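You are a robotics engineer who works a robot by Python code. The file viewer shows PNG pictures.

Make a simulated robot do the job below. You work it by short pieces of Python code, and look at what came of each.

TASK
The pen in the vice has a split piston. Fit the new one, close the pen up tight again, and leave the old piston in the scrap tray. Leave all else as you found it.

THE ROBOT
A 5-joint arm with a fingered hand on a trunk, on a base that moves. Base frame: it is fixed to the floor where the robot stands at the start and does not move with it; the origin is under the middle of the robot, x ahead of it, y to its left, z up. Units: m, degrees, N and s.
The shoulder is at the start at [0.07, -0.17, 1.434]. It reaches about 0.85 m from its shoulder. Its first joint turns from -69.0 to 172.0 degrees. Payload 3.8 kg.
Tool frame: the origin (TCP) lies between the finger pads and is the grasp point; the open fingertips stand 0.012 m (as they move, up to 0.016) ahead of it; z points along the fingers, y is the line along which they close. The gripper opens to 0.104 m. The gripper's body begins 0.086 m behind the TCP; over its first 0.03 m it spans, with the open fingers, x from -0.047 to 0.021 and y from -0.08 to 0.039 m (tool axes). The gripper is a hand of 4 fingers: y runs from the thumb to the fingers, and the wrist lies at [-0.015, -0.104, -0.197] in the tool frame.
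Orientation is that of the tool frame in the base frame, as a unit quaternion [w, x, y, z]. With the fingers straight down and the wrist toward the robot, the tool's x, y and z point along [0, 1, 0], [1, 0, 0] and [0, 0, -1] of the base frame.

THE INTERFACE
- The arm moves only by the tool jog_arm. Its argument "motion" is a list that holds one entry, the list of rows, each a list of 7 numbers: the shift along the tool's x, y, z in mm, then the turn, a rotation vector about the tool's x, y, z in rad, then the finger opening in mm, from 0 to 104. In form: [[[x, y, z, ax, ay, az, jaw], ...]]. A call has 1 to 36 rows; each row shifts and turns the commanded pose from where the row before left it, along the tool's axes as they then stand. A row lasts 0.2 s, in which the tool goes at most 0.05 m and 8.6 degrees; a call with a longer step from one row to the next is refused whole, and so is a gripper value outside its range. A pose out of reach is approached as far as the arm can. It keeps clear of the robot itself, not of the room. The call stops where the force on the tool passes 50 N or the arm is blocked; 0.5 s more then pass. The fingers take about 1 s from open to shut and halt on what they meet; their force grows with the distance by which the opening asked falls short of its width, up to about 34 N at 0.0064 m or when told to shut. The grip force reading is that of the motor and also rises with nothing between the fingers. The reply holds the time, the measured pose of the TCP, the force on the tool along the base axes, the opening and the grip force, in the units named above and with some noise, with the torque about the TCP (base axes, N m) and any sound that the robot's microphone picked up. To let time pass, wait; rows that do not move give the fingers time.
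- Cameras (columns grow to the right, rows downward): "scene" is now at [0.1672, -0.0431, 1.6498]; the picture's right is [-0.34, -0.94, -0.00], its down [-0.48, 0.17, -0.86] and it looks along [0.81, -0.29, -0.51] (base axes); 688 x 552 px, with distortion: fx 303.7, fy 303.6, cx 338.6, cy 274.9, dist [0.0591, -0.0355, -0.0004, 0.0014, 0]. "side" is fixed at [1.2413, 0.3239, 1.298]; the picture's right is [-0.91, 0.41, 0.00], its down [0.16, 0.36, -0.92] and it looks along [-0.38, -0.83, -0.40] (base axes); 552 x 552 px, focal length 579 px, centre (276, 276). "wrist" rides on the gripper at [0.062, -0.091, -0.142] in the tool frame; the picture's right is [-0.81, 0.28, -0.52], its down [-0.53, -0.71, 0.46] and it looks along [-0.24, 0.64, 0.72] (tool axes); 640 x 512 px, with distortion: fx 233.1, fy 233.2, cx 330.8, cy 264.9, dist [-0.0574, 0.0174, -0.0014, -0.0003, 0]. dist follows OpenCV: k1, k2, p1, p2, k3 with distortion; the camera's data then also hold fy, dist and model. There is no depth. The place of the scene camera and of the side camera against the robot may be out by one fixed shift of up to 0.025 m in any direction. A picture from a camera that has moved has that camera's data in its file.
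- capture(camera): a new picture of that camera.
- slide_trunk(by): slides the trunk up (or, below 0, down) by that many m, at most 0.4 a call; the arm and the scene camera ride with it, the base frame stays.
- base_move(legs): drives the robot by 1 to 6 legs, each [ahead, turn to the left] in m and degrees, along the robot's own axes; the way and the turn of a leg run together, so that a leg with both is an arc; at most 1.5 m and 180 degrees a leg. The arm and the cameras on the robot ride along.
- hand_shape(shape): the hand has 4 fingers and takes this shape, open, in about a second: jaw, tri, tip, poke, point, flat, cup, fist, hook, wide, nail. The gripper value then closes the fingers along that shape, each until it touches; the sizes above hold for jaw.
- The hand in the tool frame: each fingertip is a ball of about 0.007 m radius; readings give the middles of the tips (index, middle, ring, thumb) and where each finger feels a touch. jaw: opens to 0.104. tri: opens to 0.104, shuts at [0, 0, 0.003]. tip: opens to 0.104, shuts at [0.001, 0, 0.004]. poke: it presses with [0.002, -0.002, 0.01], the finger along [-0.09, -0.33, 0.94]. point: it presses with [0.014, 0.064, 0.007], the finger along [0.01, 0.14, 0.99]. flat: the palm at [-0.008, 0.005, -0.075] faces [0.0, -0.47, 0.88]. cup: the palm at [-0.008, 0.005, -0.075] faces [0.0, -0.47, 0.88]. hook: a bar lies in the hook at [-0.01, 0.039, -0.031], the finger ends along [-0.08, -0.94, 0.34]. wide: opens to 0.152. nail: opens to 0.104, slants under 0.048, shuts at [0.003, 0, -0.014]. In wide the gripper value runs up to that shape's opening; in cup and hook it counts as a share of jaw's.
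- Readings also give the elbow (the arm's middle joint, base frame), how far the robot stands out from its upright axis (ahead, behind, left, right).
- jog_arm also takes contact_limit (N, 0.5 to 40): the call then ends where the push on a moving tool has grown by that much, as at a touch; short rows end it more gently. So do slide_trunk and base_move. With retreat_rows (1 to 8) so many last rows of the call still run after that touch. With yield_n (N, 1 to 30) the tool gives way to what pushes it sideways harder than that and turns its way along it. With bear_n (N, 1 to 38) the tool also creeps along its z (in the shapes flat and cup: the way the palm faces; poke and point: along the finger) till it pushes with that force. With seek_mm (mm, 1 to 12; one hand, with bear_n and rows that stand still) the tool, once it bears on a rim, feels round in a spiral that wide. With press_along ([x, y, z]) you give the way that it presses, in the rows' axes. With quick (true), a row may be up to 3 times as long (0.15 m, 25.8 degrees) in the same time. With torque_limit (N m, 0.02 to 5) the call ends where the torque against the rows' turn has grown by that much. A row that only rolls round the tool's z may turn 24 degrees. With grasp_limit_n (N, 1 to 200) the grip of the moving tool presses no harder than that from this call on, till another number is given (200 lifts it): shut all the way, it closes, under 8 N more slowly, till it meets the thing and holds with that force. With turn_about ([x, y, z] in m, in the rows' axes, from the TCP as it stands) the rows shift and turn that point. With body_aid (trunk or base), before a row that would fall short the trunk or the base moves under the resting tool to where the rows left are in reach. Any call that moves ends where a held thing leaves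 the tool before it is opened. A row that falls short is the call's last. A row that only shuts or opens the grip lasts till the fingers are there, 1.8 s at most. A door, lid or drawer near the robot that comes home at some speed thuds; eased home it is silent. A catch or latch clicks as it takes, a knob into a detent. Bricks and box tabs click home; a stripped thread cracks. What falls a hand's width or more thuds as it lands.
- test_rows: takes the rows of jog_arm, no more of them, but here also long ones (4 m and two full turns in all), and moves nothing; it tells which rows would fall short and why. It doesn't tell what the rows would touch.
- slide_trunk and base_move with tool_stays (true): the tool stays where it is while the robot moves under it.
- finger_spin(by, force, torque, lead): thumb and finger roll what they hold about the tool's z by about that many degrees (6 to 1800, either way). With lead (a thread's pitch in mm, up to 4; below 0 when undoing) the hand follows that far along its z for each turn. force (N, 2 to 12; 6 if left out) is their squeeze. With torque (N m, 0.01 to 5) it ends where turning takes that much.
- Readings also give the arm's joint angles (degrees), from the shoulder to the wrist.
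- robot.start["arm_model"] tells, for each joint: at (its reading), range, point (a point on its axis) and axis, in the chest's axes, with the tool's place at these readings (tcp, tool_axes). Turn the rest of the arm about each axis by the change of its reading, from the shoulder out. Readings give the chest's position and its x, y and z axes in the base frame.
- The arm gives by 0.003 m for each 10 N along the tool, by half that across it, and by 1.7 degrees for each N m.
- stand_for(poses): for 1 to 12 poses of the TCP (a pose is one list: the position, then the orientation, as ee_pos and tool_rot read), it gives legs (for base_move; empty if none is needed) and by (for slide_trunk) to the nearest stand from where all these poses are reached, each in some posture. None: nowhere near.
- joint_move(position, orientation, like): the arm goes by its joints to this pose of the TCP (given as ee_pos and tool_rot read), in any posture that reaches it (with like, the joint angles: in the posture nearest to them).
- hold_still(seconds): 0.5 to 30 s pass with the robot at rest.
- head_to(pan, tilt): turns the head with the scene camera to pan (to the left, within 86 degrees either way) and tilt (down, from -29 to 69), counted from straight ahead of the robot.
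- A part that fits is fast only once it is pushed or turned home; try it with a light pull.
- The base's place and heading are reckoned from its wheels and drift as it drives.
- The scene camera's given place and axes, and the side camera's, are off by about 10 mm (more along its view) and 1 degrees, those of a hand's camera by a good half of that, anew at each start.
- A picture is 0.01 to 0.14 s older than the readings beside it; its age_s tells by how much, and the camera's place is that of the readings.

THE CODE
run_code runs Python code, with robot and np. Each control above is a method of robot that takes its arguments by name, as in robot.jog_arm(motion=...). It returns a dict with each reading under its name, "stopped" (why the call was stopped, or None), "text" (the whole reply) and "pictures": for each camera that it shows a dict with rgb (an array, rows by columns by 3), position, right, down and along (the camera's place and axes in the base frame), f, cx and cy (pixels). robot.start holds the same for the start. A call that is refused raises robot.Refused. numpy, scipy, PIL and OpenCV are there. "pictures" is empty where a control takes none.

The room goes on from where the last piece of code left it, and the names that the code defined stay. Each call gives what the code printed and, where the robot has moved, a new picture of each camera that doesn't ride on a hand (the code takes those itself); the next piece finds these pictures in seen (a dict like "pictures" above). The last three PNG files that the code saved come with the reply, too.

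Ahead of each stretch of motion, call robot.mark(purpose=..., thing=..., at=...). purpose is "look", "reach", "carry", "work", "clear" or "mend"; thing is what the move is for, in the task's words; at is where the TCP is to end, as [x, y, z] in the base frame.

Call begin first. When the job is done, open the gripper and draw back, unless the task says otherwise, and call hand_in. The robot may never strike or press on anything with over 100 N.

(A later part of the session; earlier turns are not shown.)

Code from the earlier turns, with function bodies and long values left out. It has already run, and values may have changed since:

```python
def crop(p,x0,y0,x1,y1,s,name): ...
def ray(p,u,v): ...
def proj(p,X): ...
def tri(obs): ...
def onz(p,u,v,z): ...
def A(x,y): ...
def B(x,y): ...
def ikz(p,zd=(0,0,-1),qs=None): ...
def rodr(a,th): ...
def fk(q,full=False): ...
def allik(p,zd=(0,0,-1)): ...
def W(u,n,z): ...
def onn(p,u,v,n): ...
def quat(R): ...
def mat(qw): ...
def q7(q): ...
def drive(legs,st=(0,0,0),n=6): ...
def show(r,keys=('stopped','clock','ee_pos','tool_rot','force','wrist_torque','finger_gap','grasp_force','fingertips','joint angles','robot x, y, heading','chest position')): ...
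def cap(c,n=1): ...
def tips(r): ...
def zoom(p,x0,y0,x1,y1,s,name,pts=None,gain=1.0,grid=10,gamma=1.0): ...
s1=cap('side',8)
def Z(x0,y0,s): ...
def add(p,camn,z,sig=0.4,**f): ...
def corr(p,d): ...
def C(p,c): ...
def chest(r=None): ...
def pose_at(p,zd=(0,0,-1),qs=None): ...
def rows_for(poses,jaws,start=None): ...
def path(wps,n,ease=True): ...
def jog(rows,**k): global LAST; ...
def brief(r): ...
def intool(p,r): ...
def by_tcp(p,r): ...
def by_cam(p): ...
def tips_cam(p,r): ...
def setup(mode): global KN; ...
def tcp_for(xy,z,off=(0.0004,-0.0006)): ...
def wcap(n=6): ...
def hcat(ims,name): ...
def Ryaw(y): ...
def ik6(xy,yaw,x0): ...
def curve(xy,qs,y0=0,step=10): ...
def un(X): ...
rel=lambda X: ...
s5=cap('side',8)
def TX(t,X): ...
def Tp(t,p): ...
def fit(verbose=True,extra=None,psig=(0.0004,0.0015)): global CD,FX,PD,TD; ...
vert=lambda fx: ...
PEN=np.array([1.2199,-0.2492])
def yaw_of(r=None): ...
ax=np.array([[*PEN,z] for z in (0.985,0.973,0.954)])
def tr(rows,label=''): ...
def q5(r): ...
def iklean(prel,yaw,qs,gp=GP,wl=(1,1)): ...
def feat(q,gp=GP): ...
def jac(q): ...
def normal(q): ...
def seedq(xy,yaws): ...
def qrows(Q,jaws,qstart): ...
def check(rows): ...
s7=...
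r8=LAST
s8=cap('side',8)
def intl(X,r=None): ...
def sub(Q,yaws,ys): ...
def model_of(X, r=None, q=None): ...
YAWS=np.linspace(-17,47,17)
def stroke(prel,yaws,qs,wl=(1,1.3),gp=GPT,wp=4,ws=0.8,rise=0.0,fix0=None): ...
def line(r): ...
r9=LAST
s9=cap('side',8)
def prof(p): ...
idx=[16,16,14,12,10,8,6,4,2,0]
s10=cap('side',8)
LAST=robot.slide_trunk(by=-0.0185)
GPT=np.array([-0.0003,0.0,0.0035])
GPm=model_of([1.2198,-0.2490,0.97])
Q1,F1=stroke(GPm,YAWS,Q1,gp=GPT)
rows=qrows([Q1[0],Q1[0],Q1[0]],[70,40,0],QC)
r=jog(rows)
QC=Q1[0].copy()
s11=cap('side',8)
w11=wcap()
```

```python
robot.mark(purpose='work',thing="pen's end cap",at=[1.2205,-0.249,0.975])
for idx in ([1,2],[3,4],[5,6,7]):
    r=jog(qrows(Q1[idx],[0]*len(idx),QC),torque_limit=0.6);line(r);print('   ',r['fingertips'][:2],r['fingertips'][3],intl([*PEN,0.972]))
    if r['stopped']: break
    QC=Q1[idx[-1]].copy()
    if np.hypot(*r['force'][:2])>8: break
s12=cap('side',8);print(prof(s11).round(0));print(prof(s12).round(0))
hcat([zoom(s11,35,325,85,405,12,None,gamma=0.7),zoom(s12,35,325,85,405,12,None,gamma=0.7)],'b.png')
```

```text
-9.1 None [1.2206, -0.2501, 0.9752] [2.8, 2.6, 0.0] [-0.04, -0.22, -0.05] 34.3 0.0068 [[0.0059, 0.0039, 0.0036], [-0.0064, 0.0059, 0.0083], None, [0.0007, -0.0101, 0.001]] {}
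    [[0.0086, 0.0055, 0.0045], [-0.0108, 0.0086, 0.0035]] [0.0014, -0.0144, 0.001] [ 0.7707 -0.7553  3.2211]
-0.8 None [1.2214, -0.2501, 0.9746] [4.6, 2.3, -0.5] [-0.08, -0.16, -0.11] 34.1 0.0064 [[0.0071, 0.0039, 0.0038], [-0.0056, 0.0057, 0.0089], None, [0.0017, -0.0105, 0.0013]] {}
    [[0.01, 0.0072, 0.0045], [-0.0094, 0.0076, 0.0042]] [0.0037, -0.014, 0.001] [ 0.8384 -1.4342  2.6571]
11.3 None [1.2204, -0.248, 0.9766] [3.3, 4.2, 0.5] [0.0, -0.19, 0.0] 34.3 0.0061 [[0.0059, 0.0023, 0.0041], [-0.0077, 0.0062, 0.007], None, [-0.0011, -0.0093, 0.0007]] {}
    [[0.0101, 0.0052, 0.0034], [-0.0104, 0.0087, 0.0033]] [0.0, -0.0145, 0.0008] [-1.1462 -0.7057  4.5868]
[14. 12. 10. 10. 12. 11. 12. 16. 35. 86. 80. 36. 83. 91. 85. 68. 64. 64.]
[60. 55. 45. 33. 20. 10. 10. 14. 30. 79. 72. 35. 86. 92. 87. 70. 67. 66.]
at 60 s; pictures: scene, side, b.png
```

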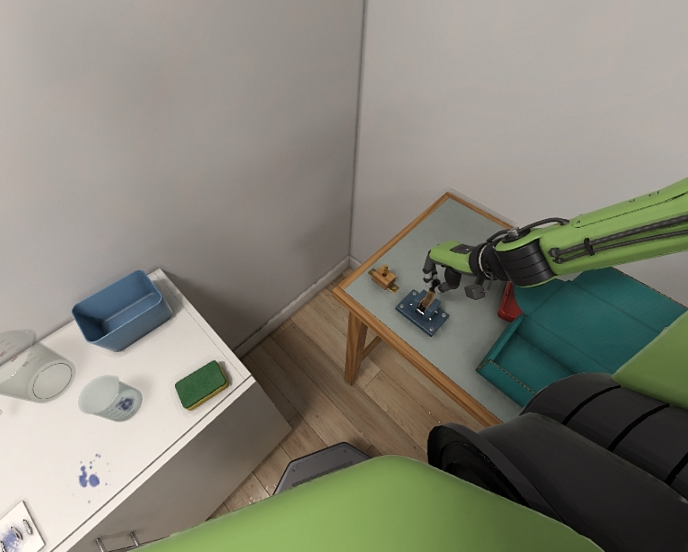

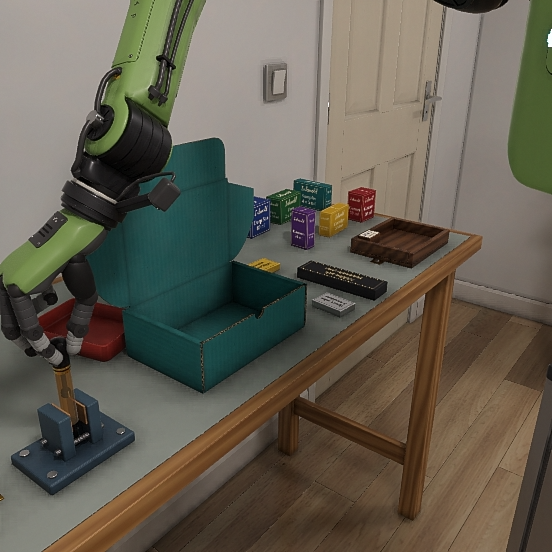

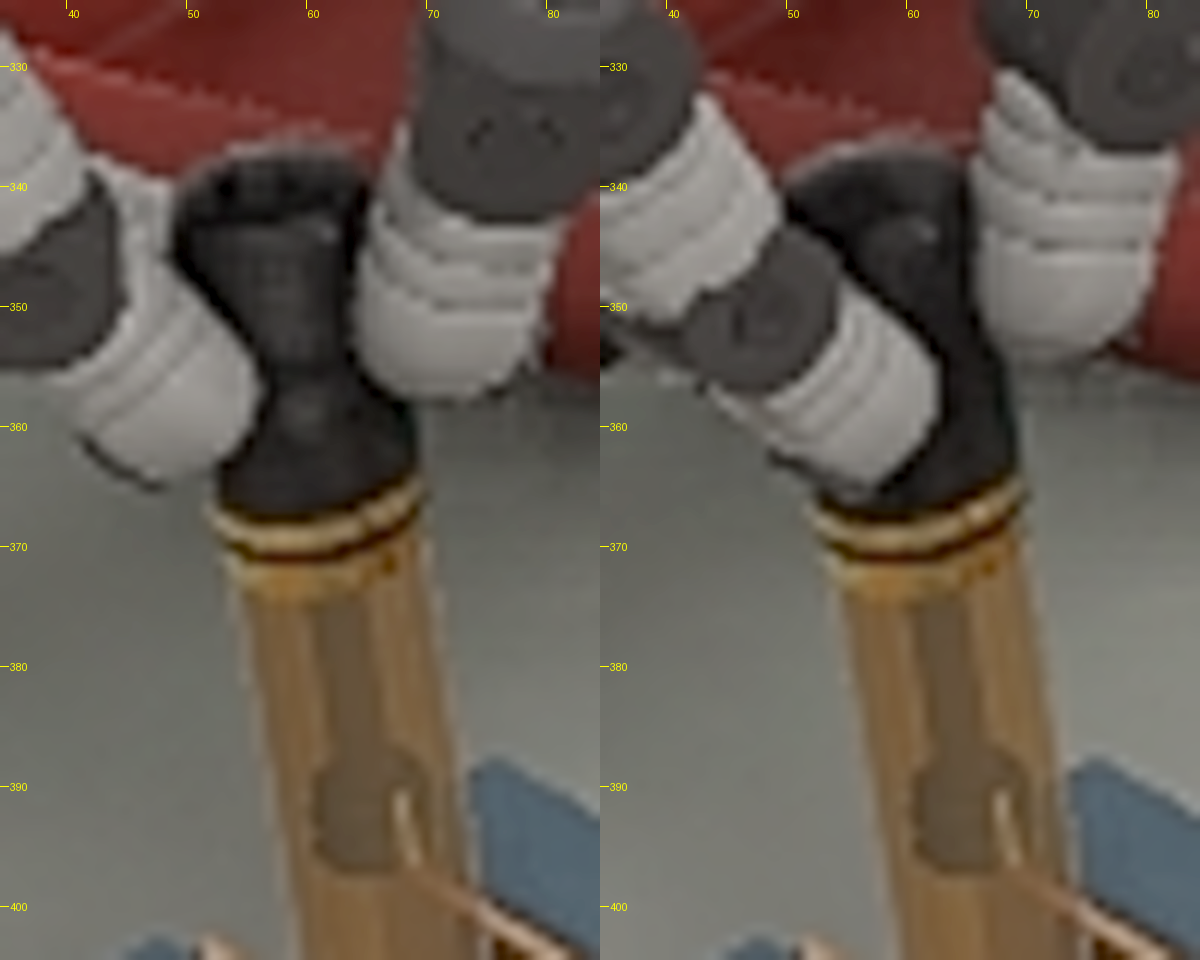

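```python
idx=[9,11,13,15,16]
r=jog(qrows(Q1[idx],[0]*len(idx),QC),torque_limit=0.6);line(r);print(intl([*PEN,0.972]))
assert not r['stopped'];QC=Q1[16].copy()
idx=[16,14,12,10,8,6,4,2,0]
rows=qrows(Q1[idx],[26]*9,QC);assert check(rows)
r=jog(rows);line(r);QC=Q1[0].copy();print(r['fingertips'],r['clock'],intl([*PEN,0.972]))
s13=cap('side',8);print(prof(s8).round(0));print(prof(s13).round(0))
hcat([zoom(s8,35,325,85,405,12,None,gamma=0.7),zoom(s13,35,325,85,405,12,None,gamma=0.7)],'b.png')
```

```text
46.9 None [1.216, -0.2453, 0.9751] [-4.9, 5.7, 0.8] [0.15, -0.06, 0.0] 33.8 0.0051 [[0.0039, -0.0006, 0.0042], [-0.0067, 0.0083, 0.0051], None, [-0.0056, -0.0087, 0.0015]] {}
[-5.395  -0.0805  3.3041]
every row is in reach
-16.9 None [1.2209, -0.2483, 0.9762] [-0.5, -0.5, -0.3] [-0.02, 0.0, 0.02] 0.1 0.0271 None {}
[[0.0087, 0.02, 0.0038], [-0.0088, 0.02, 0.0035], [-0.0248, -0.007, -0.0555], [0.0, -0.0205, 0.0024]] 65.4 [-1.1891 -0.7012  4.1886]
[16. 14. 11. 12. 12. 12. 13. 18. 35. 88. 82. 38. 87. 94. 87. 68. 64. 64.]
[16. 13. 11. 11. 12. 12. 14. 21. 48. 82. 61. 41. 94. 95. 88. 68. 64. 64.]
at 65 s; pictures: scene, side, b.png
```

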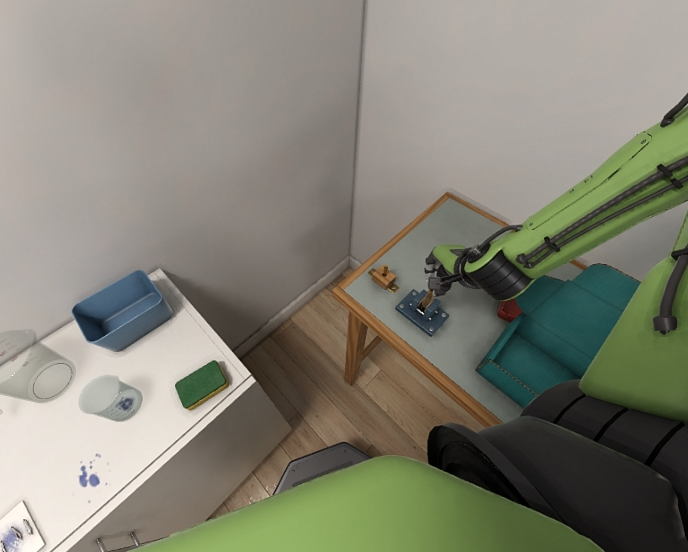

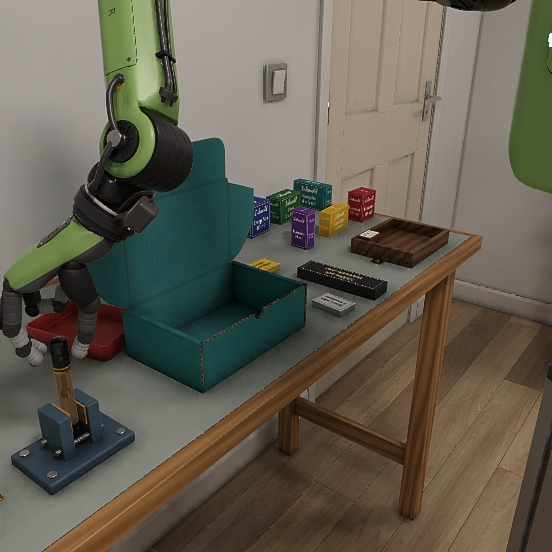

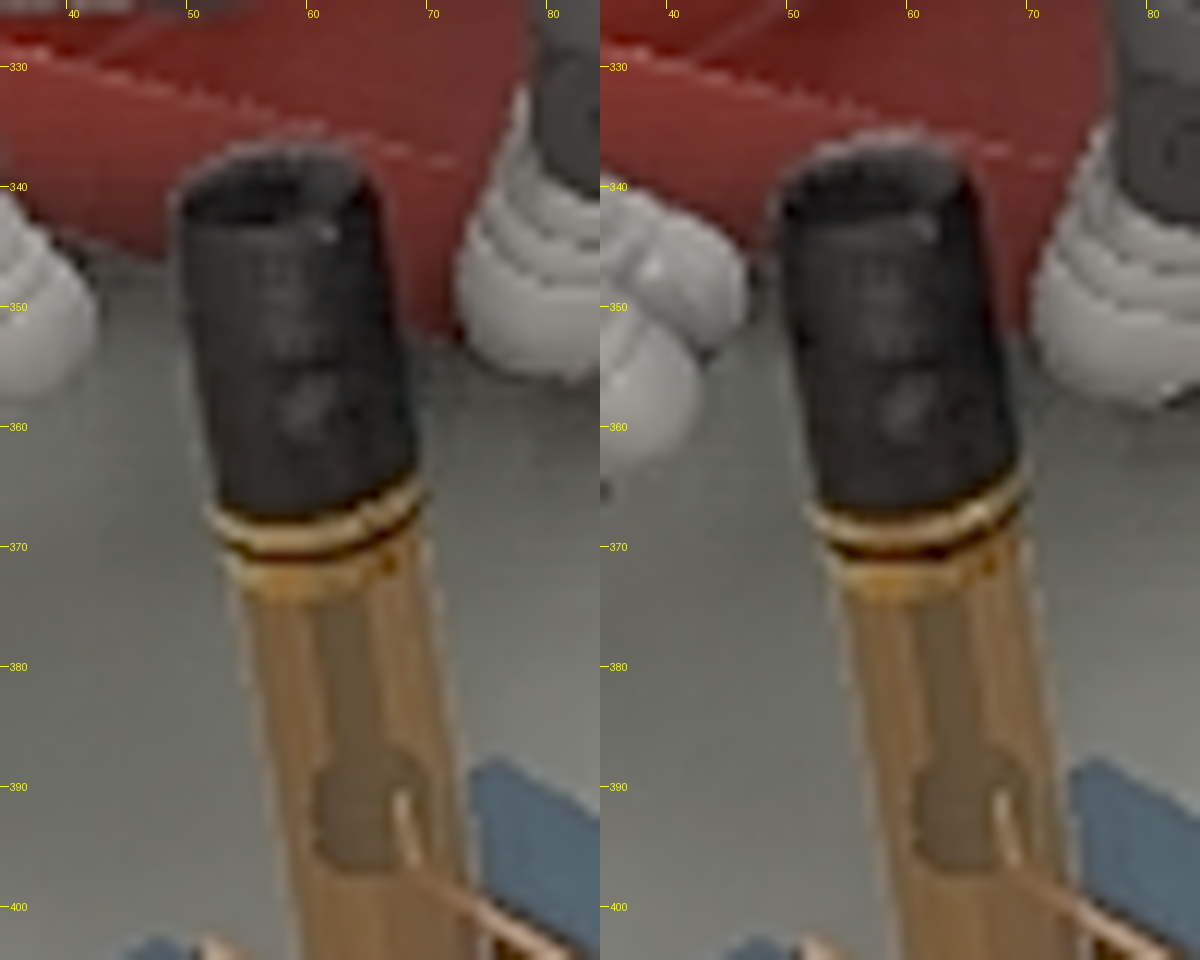

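```python
FW=[2,4,6,8,10,12,14,16];BK=[14,12,10,8,6,4,2,0]
rows=qrows(Q1[[0]+FW],[0]*9,QC);assert check(rows)
r=jog(rows,grasp_limit_n=10);line(r);print(intl([*PEN,0.972]),r['joint angles'],r['chest position'],r['clock']);QC=Q1[16].copy()
assert not r['stopped']
r=jog(qrows([QC],[26],QC));line(r);print(intl([*PEN,0.972]),r['joint angles'],r['chest position'],r['clock'],QC)
r=jog(qrows(Q1[BK],[26]*8,QC));line(r);QC=Q1[0].copy();print(intl([*PEN,0.972]),r['joint angles'],r['chest position'],r['clock'],QC)
s14=cap('side',8);print(prof(s14).round(0))
hcat([zoom(s13,35,325,85,405,12,None,gamma=0.7),zoom(s14,35,325,85,405,12,None,gamma=0.7)],'b.png')
```

```text
every row is in reach
47.0 None [1.2191, -0.2483, 0.9741] [-0.7, 2.1, -0.5] [-0.02, 0.05, 0.03] 9.7 0.0116 [[0.0053, 0.006, 0.004], [-0.0056, 0.0069, 0.0043], None, [-0.0002, -0.0089, 0.0021]] {}
[-1.0997 -0.0242  2.1564] [-52.9, 112.9, 0.0, 110.2, 0.0, 4.9, 72.5] [0.8192, 0.094, 1.3565] 68.2
46.9 None [1.2184, -0.2492, 0.9749] [0.5, 0.3, 0.5] [-0.02, -0.03, 0.0] 0.1 0.0263 None {'mean force': [0.06, 0.58, -1.23]}
[-0.9626  1.1403  2.904 ] [-52.9, 113.0, 0.0, 110.1, 0.0, 4.8, 72.7] [0.8196, 0.0948, 1.3583] 69.6 [-52.9064 112.8708 110.268    4.392   72.49  ]
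-16.9 None [1.2196, -0.25, 0.9752] [-0.3, 0.0, -0.3] [0.01, 0.0, 0.0] 0.1 0.0264 None {}
[0.8269 0.035  3.207 ] [-60.4, 123.3, 0.0, 127.4, 0.0, -49.2, 137.8] [0.8196, 0.0951, 1.3579] 71.7 [-60.7958 123.6893 127.4213 -49.6384 137.9989]
[17. 14. 11. 11. 12. 12. 14. 23. 58. 90. 57. 45. 93. 95. 88. 68. 64. 64.]
at 72 s; pictures: scene, side, b.png
```

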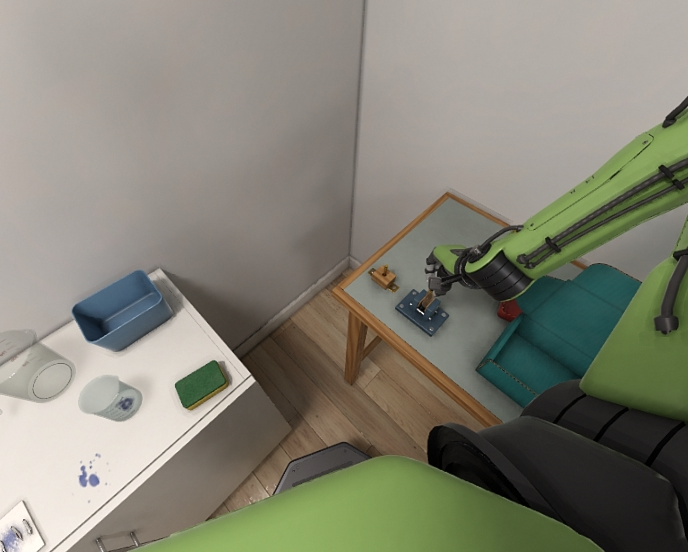

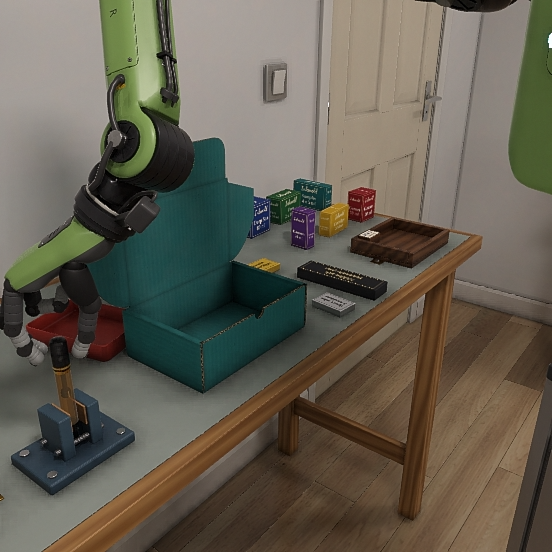

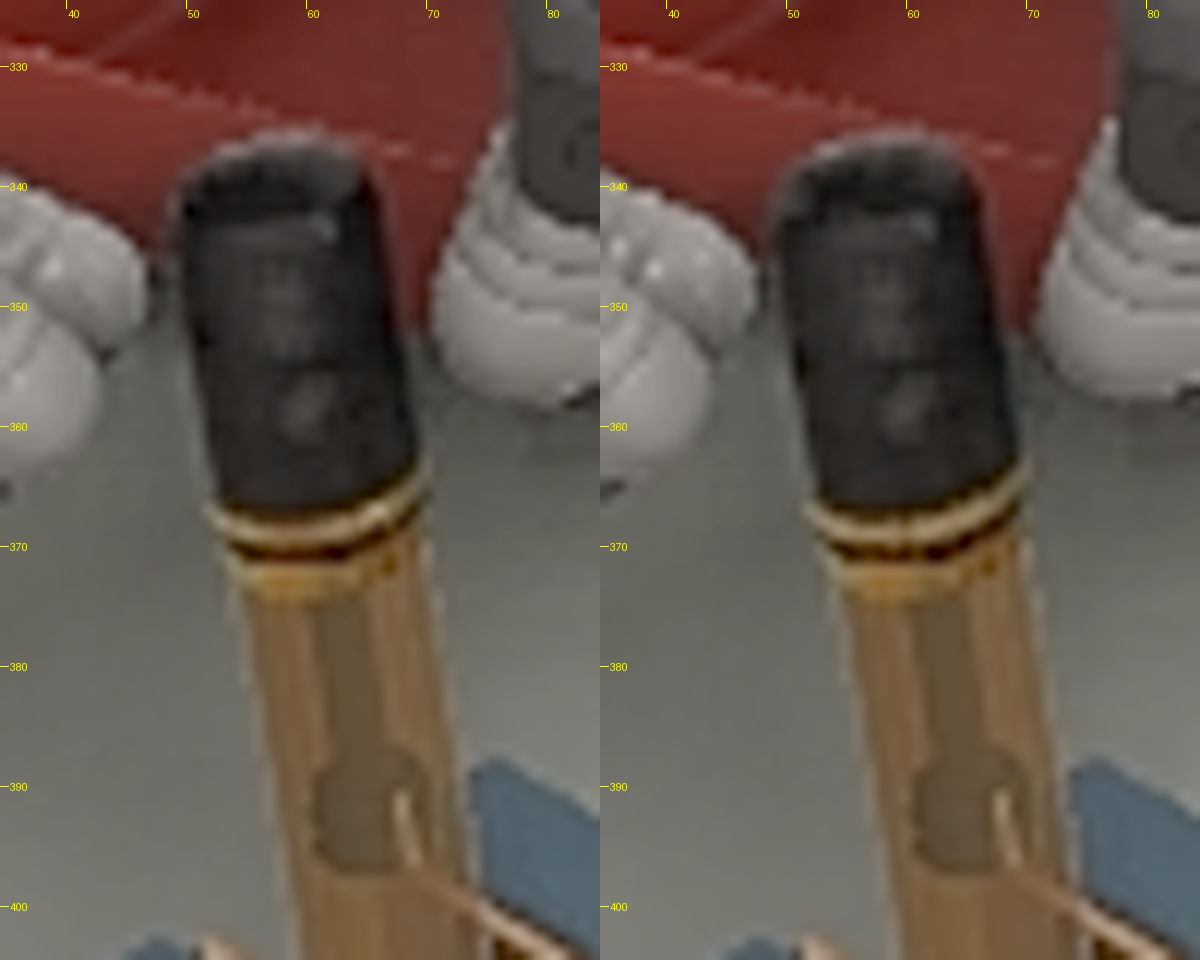

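```python
from scipy import ndimage as ndi
def gray(p): return p['rgb'].astype(float)
REF=gray(s8)
def rise(p,guess=0.0):
    # shift of the cap's band along the pen's axis, in mm
    a=proj(C(s8,'side'),[[*PEN,0.954],[*PEN,0.955]]);d=a[1]-a[0]
    G=gray(p);f=lambda I:I[...,0]-0.6*I[...,2]
    ys,xs=np.mgrid[0:1:1,0:1:1]
    uu,vv=np.meshgrid(np.arange(55,68.1,0.5),np.arange(-4,1.1,0.5))
    vb=368.9-0.022*(uu-57.5)**2
    ref=ndi.map_coordinates(f(REF),[vb+vv,uu],order=3)
    best=None
    for h in np.arange(guess-1.5,guess+2.5,0.02):
        x=ndi.map_coordinates(f(G)[330:390,40:80],[vb+vv+d[1]*h-330,uu+d[0]*h-40],order=3)
        c=np.corrcoef(x.ravel(),ref.ravel())[0,1]
        if best is None or c>best[0]: best=(c,h)
    return round(best[1],2),round(best[0],3)
for p in (s1,s10,s12,s13,s14): print(rise(p))
H=rise(s14)[0];NS=2;SP=[s14]
def undo_cycle(F=10):
    global QC,H,NS
    idx=[0]+FW+[16]+BK
    rows=qrows(Q1[idx],[0]*9+[26]*9,QC)
    r=jog(rows,grasp_limit_n=F);QC=Q1[0].copy();NS+=1
    s=cap('side',4);SP.append(s);h=rise(s,H);H=h[0]
    print(NS,r['clock'],h,intl([*PEN,0.972]).round(1),end=' ');line(r)
    return r
for i in range(4):
    r=undo_cycle()
    if r['stopped'] or 'out of reach' in r['text']: break
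hcat([zoom(s,40,325,80,385,8,None,gamma=0.7) for s in SP],'b.png')
```

```text
(np.float64(0.0), np.float64(0.999))
(np.float64(0.0), np.float64(0.998))
(np.float64(0.0), np.float64(0.975))
(np.float64(0.3), np.float64(0.976))
(np.float64(0.5), np.float64(0.979))
3 77.7 (np.float64(0.68), np.float64(0.979)) [0.9 0.4 2.8] -16.8 None [1.2192, -0.25, 0.9748] [0.5, -0.3, 0.5] [0.03, -0.01, 0.03] 0.1 0.0259 None {}
4 83.4 (np.float64(0.88), np.float64(0.971)) [-0.8  0.6  2.9] -16.8 None [1.2195, -0.2483, 0.9749] [0.3, 0.6, 0.0] [0.02, 0.02, -0.04] 0.1 0.0253 None {}
5 88.8 (np.float64(0.98), np.float64(0.976)) [-0.9  0.8  3.3] -17.0 None [1.2194, -0.2481, 0.9753] [0.5, 0.2, 0.3] [0.0, -0.03, 0.02] 0.1 0.0259 None {}
6 94.5 (np.float64(1.18), np.float64(0.993)) [-1.1  0.8  2.6] -17.0 None [1.2194, -0.2479, 0.9746] [0.0, -0.7, -1.2] [-0.03, 0.0, 0.03] 0.0 0.0273 None {}
at 95 s; pictures: scene, side, b.png
```

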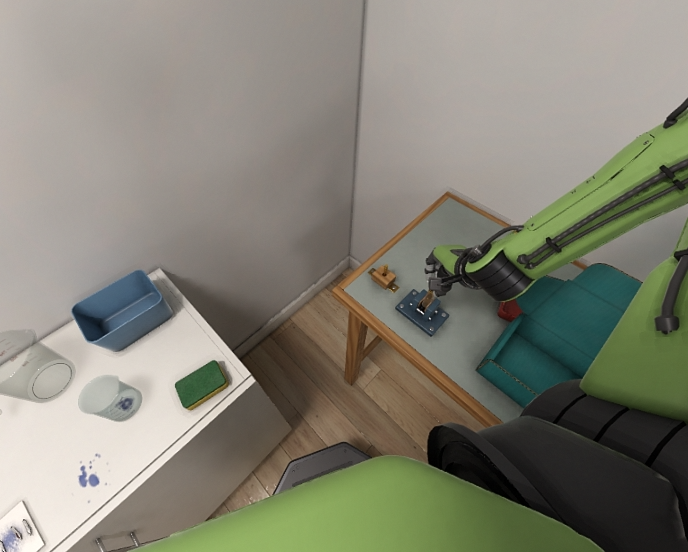

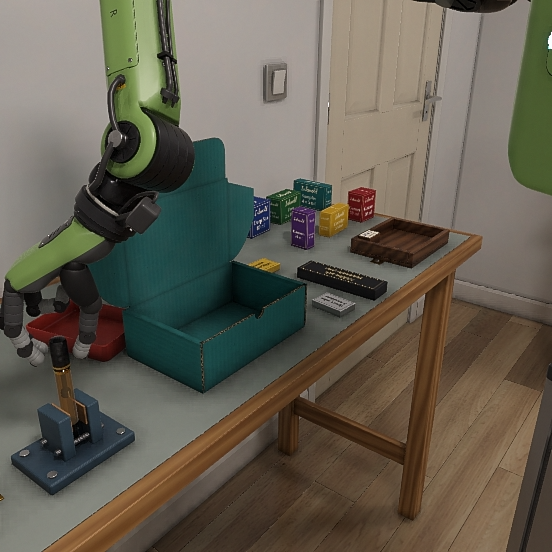

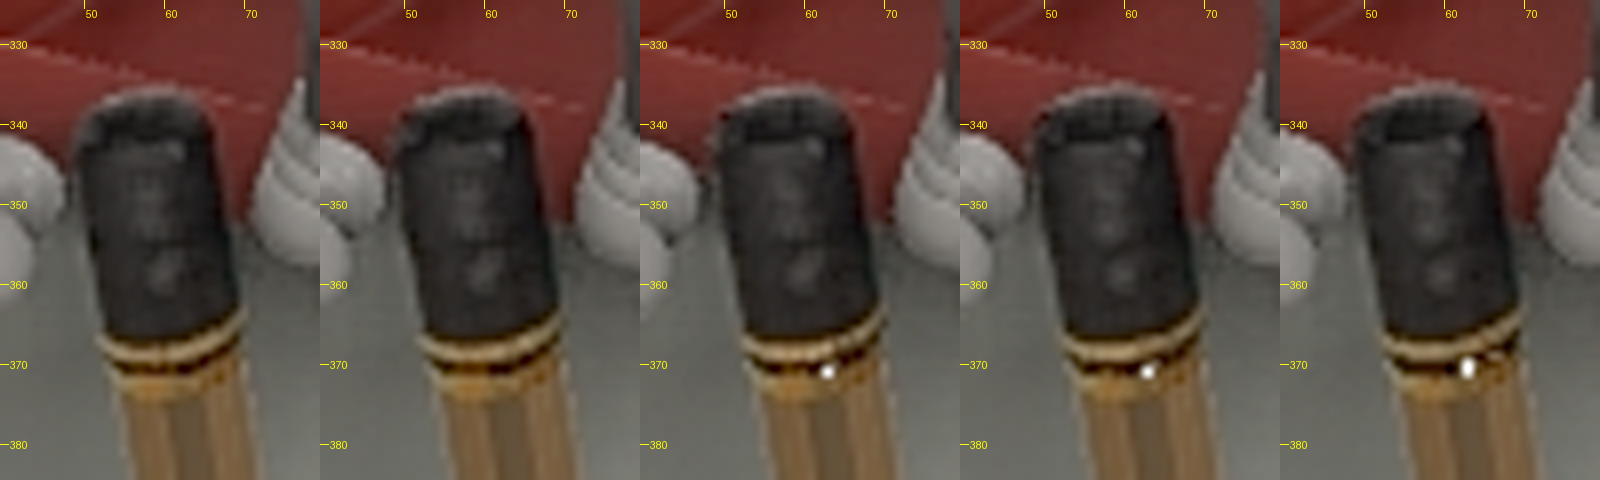

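```python
HS=[0.68,0.88,0.98,1.18]
for i in range(6):
    r=undo_cycle();HS.append(H)
    if r['stopped'] or 'out of reach' in r['text'] or 'sound' in r['text'] or HS[-1]-HS[-3]<0.18 or rise(SP[-1],H)[1]<0.9: break
print(r['text'])
hcat([zoom(s,40,325,80,385,7,None,gamma=0.7) for s in SP[-6:]],'b.png')
```

```text
7 100.0 (np.float64(1.3), np.float64(0.989)) [-0.7  0.4  2.8] -16.8 None [1.2197, -0.2484, 0.9748] [-0.7, -0.2, 0.0] [-0.01, 0.0, 0.04] 0.1 0.0252 None {}
8 105.7 (np.float64(1.38), np.float64(0.985)) [-0.3  0.6  3. ] -16.7 None [1.2194, -0.2488, 0.975] [0.0, 0.2, -0.1] [0.03, 0.01, 0.0] 0.0 0.0247 None {}
9 111.1 (np.float64(1.74), np.float64(0.915)) [ 0.4 -0.9  2.8] -17.0 None [1.2206, -0.2499, 0.9748] [-0.9, 0.2, 0.5] [0.01, -0.07, -0.03] 0.0 0.0253 None {}
10 117.0 (np.float64(1.88), np.float64(0.923)) [ 0.4 -0.   2.3] -16.8 None [1.2198, -0.2496, 0.9743] [-0.7, 0.1, -0.1] [0.04, -0.03, -0.03] 0.0 0.027 None {}
11 123.1 (np.float64(1.98), np.float64(0.977)) [ 1.  -0.1  2.5] -16.8 None [1.2197, -0.2502, 0.9745] [-0.1, 0.2, -0.5] [0.0, 0.01, -0.02] 0.0 0.0275 None {}
12 129.0 (np.float64(2.16), np.float64(0.98)) [1.  1.6 3.7] -17.1 None [1.2181, -0.2497, 0.9757] [-0.2, -0.5, 0.4] [0.02, -0.04, 0.0] 0.0 0.0258 None {}
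clock: 129.0
ee_pos: [1.2181, -0.2497, 0.9757]
tool_rot: [0.001, 0.804, 0.594, 0.003]
force: [-0.2, -0.5, 0.4]
wrist_torque: [0.02, -0.04, 0.0]
finger_gap: 0.0258
grasp_force: 0.0
shape: tri
fingertips: [[0.0079, 0.0204, 0.0041], [-0.0085, 0.0195, 0.0044], [-0.0255, -0.007, -0.0554], [-0.0001, -0.0206, 0.0036]]
joint angles: [-60.6, 123.2, 0.0, 127.5, 0.0, -49.5, 137.6]
elbow: [1.0662, -0.36, 1.4244]
joints allow a turn about the tool's z of: [0.0, 0.0]
trunk travel left (down, up): [-0.81, 0.13]
robot x, y, heading: [0.8191, 0.0946, -0.3]
stands out: [0.455, 0.272, 0.309, 0.534]
chest position: [0.8184, 0.093, 1.3588]
chest axes: [[1.0, 0.0002, 0.0], [-0.0002, 1.0, 0.0003], [0.0, -0.0003, 1.0]]
head pan, tilt: [-17.9, 55.0]
at 129 s; pictures: scene, side, b.png
```

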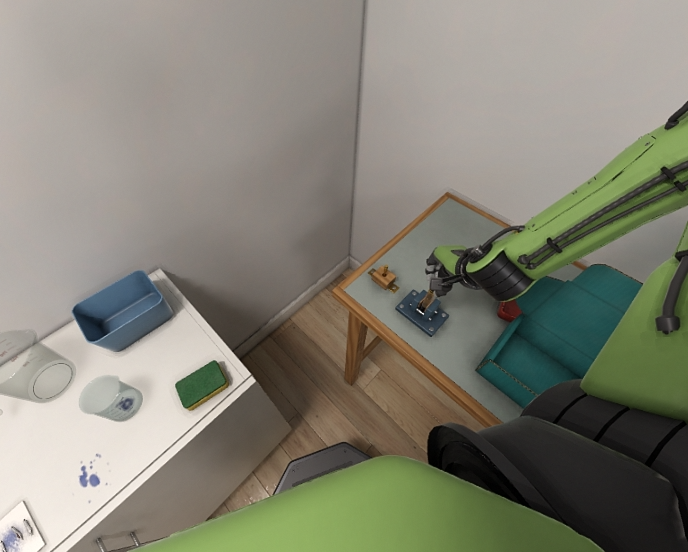

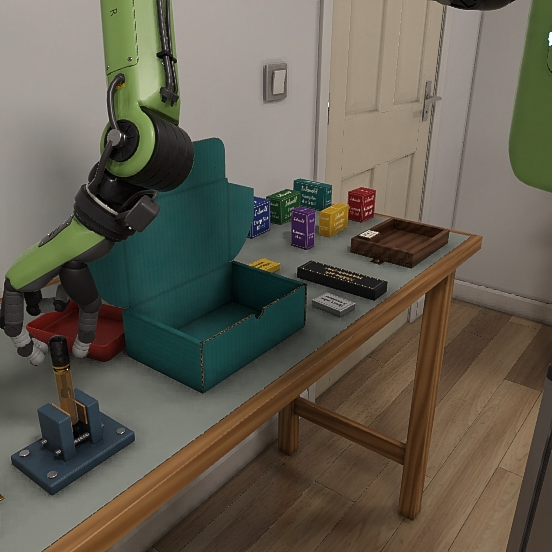

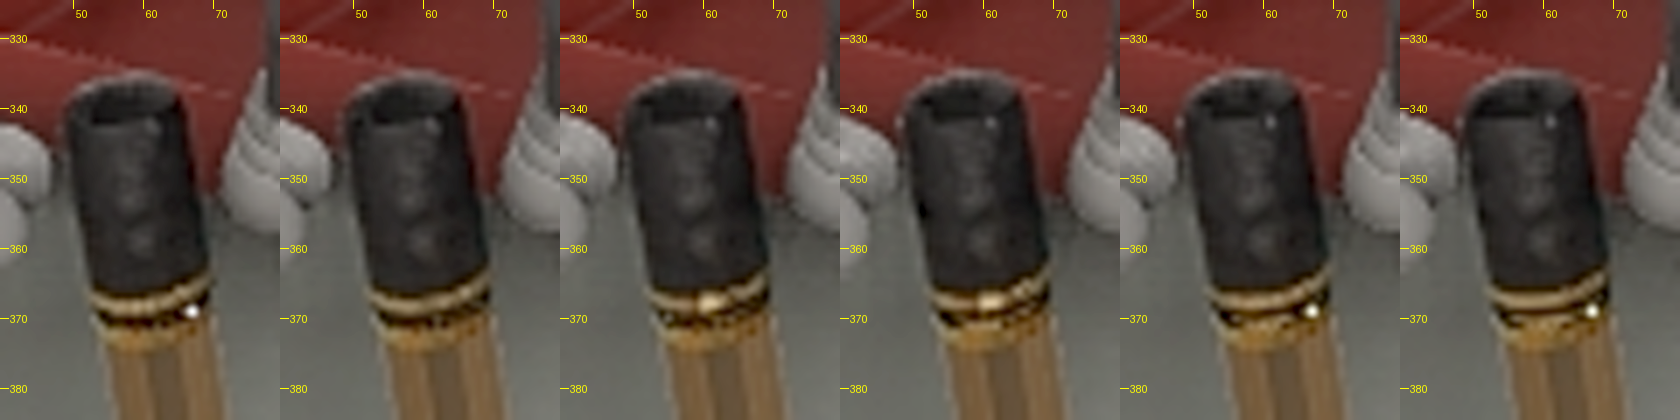

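```python
for i in range(6):
    r=undo_cycle();HS.append(H)
    if r['stopped'] or 'out of reach' in r['text'] or 'sound' in r['text'] or HS[-1]-HS[-3]<0.16 or HS[-1]<HS[-2] or HS[-1]-HS[-2]>0.45 or rise(SP[-1],H)[1]<0.88: break
hcat([zoom(s,40,325,80,385,7,None,gamma=0.7) for s in SP[-6:]],'b.png')
```

```text
13 134.9 (np.float64(2.28), np.float64(0.981)) [ 1.4 -0.7  4.2] -17.0 None [1.2201, -0.2508, 0.9762] [-0.6, -0.2, 0.4] [0.01, 0.0, -0.01] 0.2 0.026 None {}
14 140.4 (np.float64(2.46), np.float64(0.99)) [ 1.7 -0.6  4.2] -17.0 None [1.22, -0.251, 0.9762] [0.3, -0.2, 0.3] [0.01, 0.01, 0.0] 0.0 0.0255 None {}
15 145.8 (np.float64(2.54), np.float64(0.983)) [1.3 0.9 3.2] -17.0 None [1.2186, -0.2502, 0.9752] [0.5, -0.2, 0.0] [0.03, 0.03, 0.03] 0.0 0.0262 None {}
16 151.6 (np.float64(2.72), np.float64(0.968)) [1.4 0.4 3.2] -16.6 None [1.2191, -0.2504, 0.9752] [0.1, 0.4, -0.3] [-0.02, -0.02, -0.01] 0.1 0.0281 None {}
17 157.5 (np.float64(2.92), np.float64(0.968)) [ 0.8 -0.4  2.4] -17.0 None [1.22, -0.2501, 0.9744] [0.4, -0.1, 0.6] [0.02, -0.01, 0.0] 0.0 0.027 None {}
18 163.3 (np.float64(3.1), np.float64(0.974)) [ 0.8 -0.6  2.4] -16.8 None [1.2202, -0.2501, 0.9744] [0.1, -0.9, 0.1] [0.0, -0.04, -0.02] 0.2 0.0238 None {}
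at 163 s; pictures: scene, side, b.png
```

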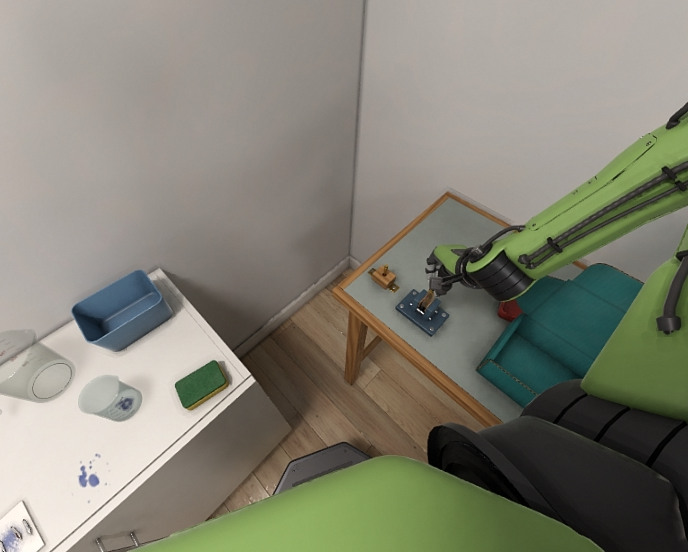

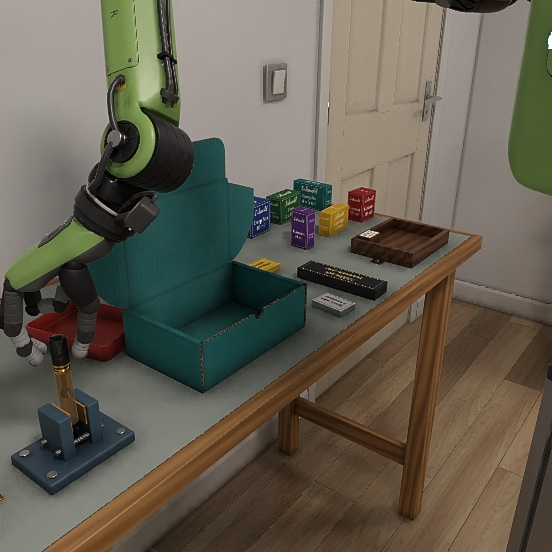

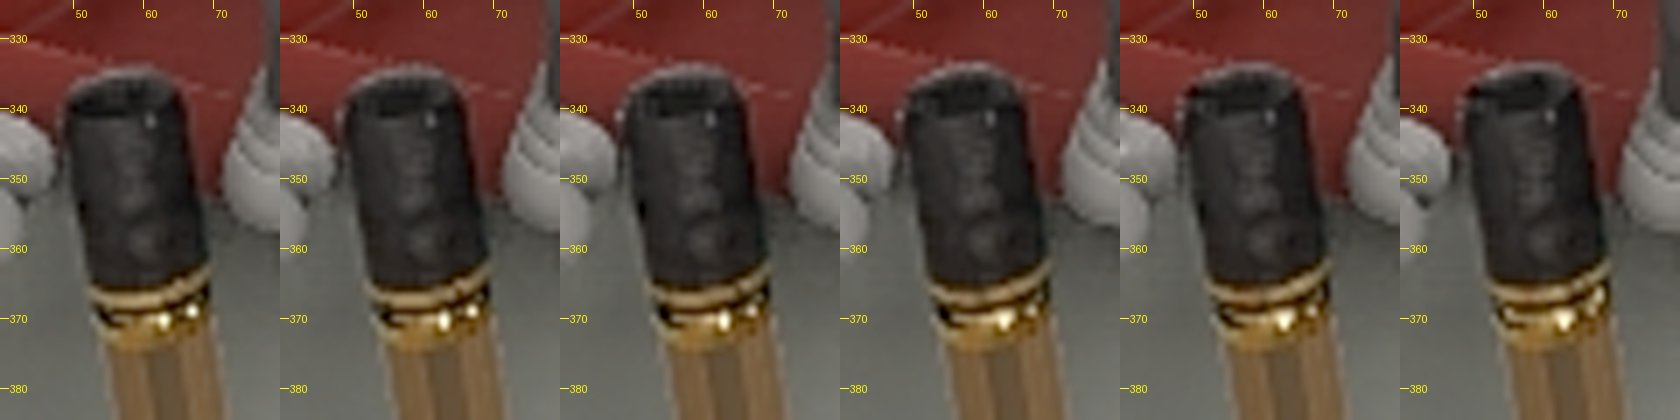

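```python
for i in range(7):
    r=undo_cycle();HS.append(H)
    if r['stopped'] or 'out of reach' in r['text'] or 'sound' in r['text'] or HS[-1]-HS[-3]<0.16 or HS[-1]<HS[-2] or HS[-1]-HS[-2]>0.45 or rise(SP[-1],H)[1]<0.88: break
hcat([zoom(s,40,325,80,385,7,None,gamma=0.7) for s in SP[-6:]],'b.png')
```

```text
19 168.7 (np.float64(3.26), np.float64(0.976)) [1.2 0.  2.6] -16.8 None [1.2195, -0.2504, 0.9746] [0.4, 0.2, 0.7] [-0.01, 0.02, -0.04] 0.0 0.0282 None {}
20 174.6 (np.float64(3.5), np.float64(0.978)) [0.4 0.2 2.9] -16.8 None [1.2196, -0.2495, 0.9749] [1.0, -0.3, -0.4] [-0.03, 0.0, 0.01] 0.1 0.0271 None {}
21 180.1 (np.float64(3.6), np.float64(0.981)) [ 1.8 -0.1  3. ] -16.8 None [1.2195, -0.251, 0.975] [-0.5, 0.3, -0.3] [-0.04, -0.01, -0.01] 0.0 0.0268 None {}
22 185.6 (np.float64(3.72), np.float64(0.97)) [ 1.3 -0.4  2.6] -17.2 None [1.2199, -0.2506, 0.9746] [-0.6, 0.1, 0.0] [0.01, 0.03, 0.01] 0.1 0.0262 None {}
23 191.0 (np.float64(3.9), np.float64(0.985)) [1.9 0.  2.9] -16.7 None [1.2193, -0.251, 0.9749] [-0.2, -0.1, -0.2] [0.0, 0.02, -0.02] 0.0 0.0263 None {}
24 196.4 (np.float64(4.06), np.float64(0.98)) [2.1 0.3 3.3] -16.8 None [1.219, -0.2511, 0.9753] [0.2, 0.4, 0.1] [-0.02, 0.01, 0.04] 0.0 0.0237 None {}
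25 201.6 (np.float64(4.3), np.float64(0.961)) [ 1.4 -0.1  3.2] -16.8 None [1.2195, -0.2506, 0.9752] [-0.3, 0.7, 0.6] [-0.03, 0.02, -0.03] 0.3 0.0279 None {}
at 202 s; pictures: scene, side, b.png
```

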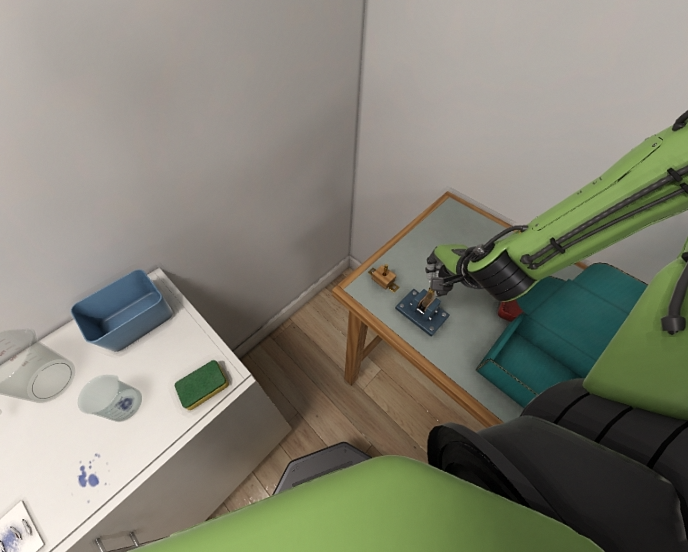

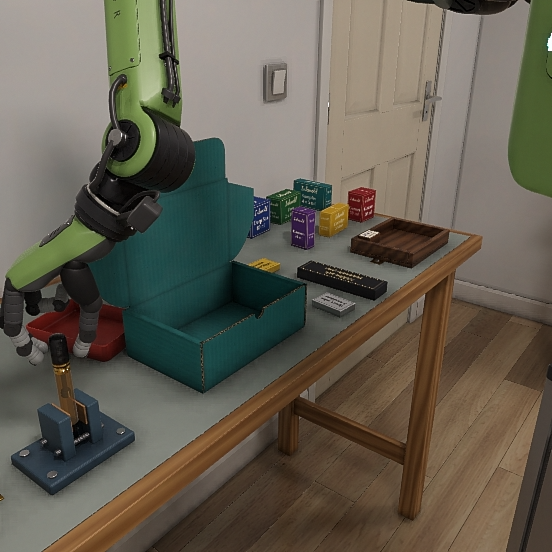

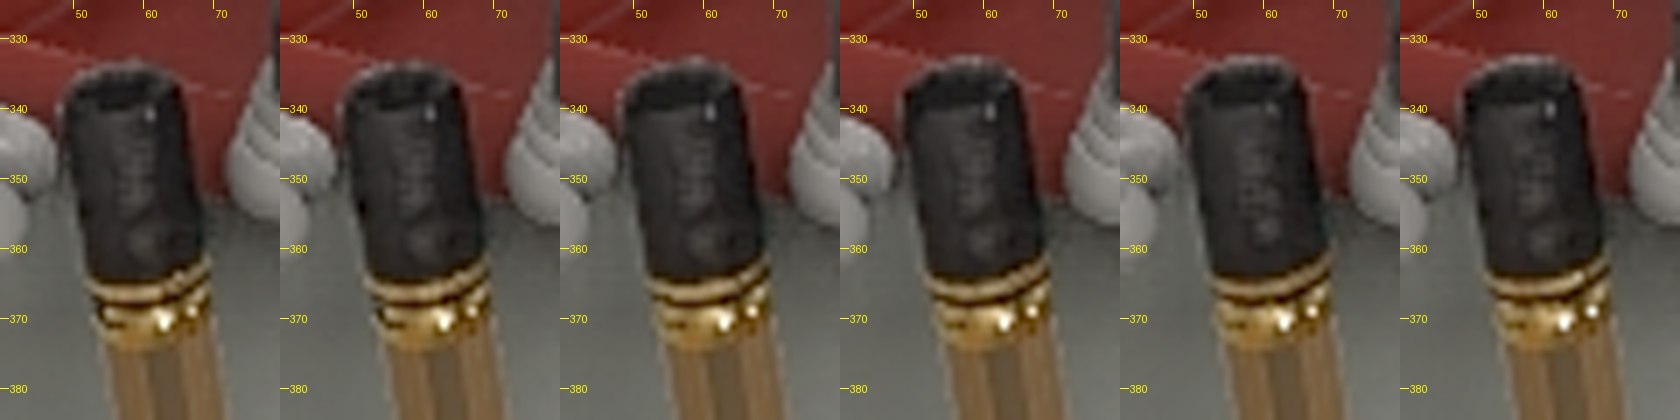

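```python
for i in range(7):
    r=undo_cycle();HS.append(H)
    if r['stopped'] or 'out of reach' in r['text'] or 'sound' in r['text'] or HS[-1]-HS[-3]<0.16 or HS[-1]<HS[-2]+0.03 or HS[-1]-HS[-2]>0.45 or rise(SP[-1],H)[1]<0.88: break
hcat([zoom(s,40,325,80,405,7,None,gamma=0.7) for s in SP[-6:]],'b.png')
```

```text
26 207.1 (np.float64(4.12), np.float64(0.929)) [1.1 0.4 2.9] -17.0 None [1.2192, -0.2502, 0.9749] [-0.1, 0.3, -0.8] [0.0, -0.04, 0.01] 0.1 0.0266 None {}
at 207 s; pictures: scene, side, b.png
```

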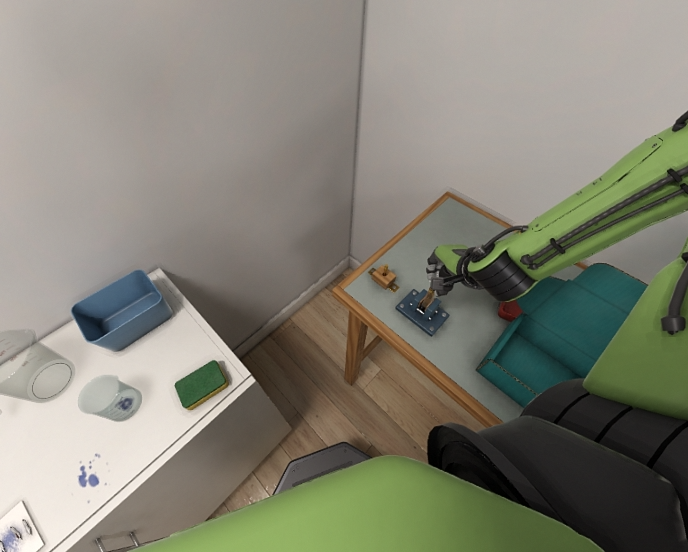

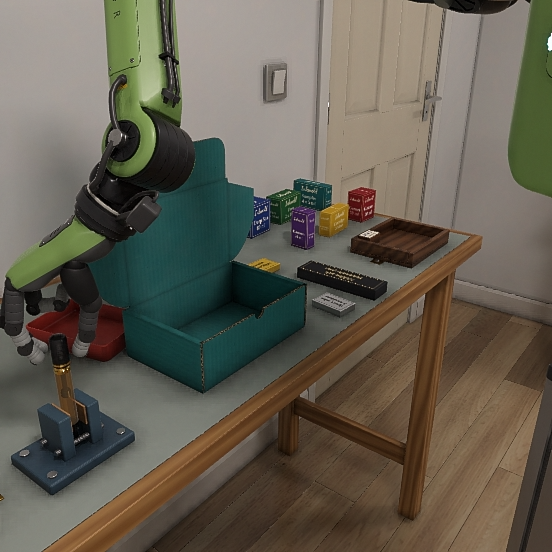

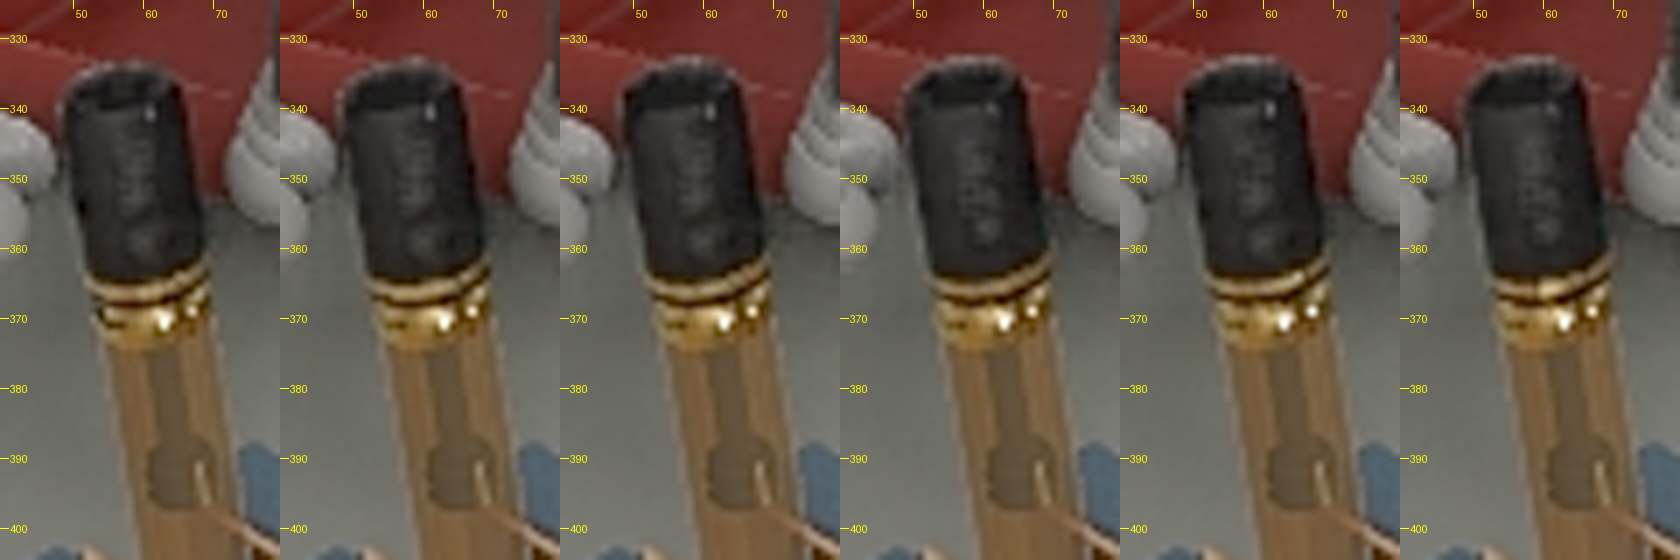

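```python
robot.mark(purpose='carry',thing="pen's end cap",at=[1.2198,-0.2495,1.012])
r=jog(qrows([QC],[0],QC),grasp_limit_n=10);line(r);print(r['fingertips'],intl([*PEN,0.972]))
RG=r;sg=cap('side',4)
LAST=robot.slide_trunk(by=0.038,contact_limit=3);line(LAST);print(LAST['fingertips'],LAST['chest position'],LAST['clock'])
r15=LAST;s15=cap('side',8);w15=wcap(8)
hcat([zoom(sg,20,280,100,410,8,None,gamma=0.7),zoom(s15,20,280,100,410,8,None,gamma=0.7)],'b.png')
zoom(w15,240,240,380,410,7,'a.png',pts=proj(C(w15,'wrist'),np.r_[tips(LAST),ax,[FX[k] for k in FX]]),gamma=0.7)
```

```text
-16.8 None [1.2191, -0.2504, 0.9747] [0.6, 0.2, 0.5] [0.05, -0.02, 0.01] 8.3 0.0085 [[0.0065, 0.0071, 0.0045], [-0.0051, 0.0053, 0.0035], None, [-0.0001, -0.0092, 0.0033]] {'mean force': [0.4, -0.36, 0.42]}
[[0.0089, 0.0117, 0.0044], [-0.0091, 0.0079, 0.0037], [-0.025, -0.0055, -0.0632], [-0.0005, -0.0137, 0.003]] [1.3542 0.3989 2.7161]
-16.8 None [1.2177, -0.2524, 1.0117] [0.3, -0.7, 0.2] [0.0, 0.01, 0.02] 10.3 0.0086 [[0.0063, 0.0077, 0.0039], [-0.0049, 0.0042, 0.0042], None, [-0.0003, -0.0086, 0.0025]] {}
[[0.0089, 0.0117, 0.0044], [-0.0091, 0.0076, 0.0037], [-0.025, -0.0037, -0.0666], [-0.0005, -0.0137, 0.003]] [0.82, 0.0952, 1.3943] 212.2
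at 212 s; pictures: scene, side, b.png, a.png
```

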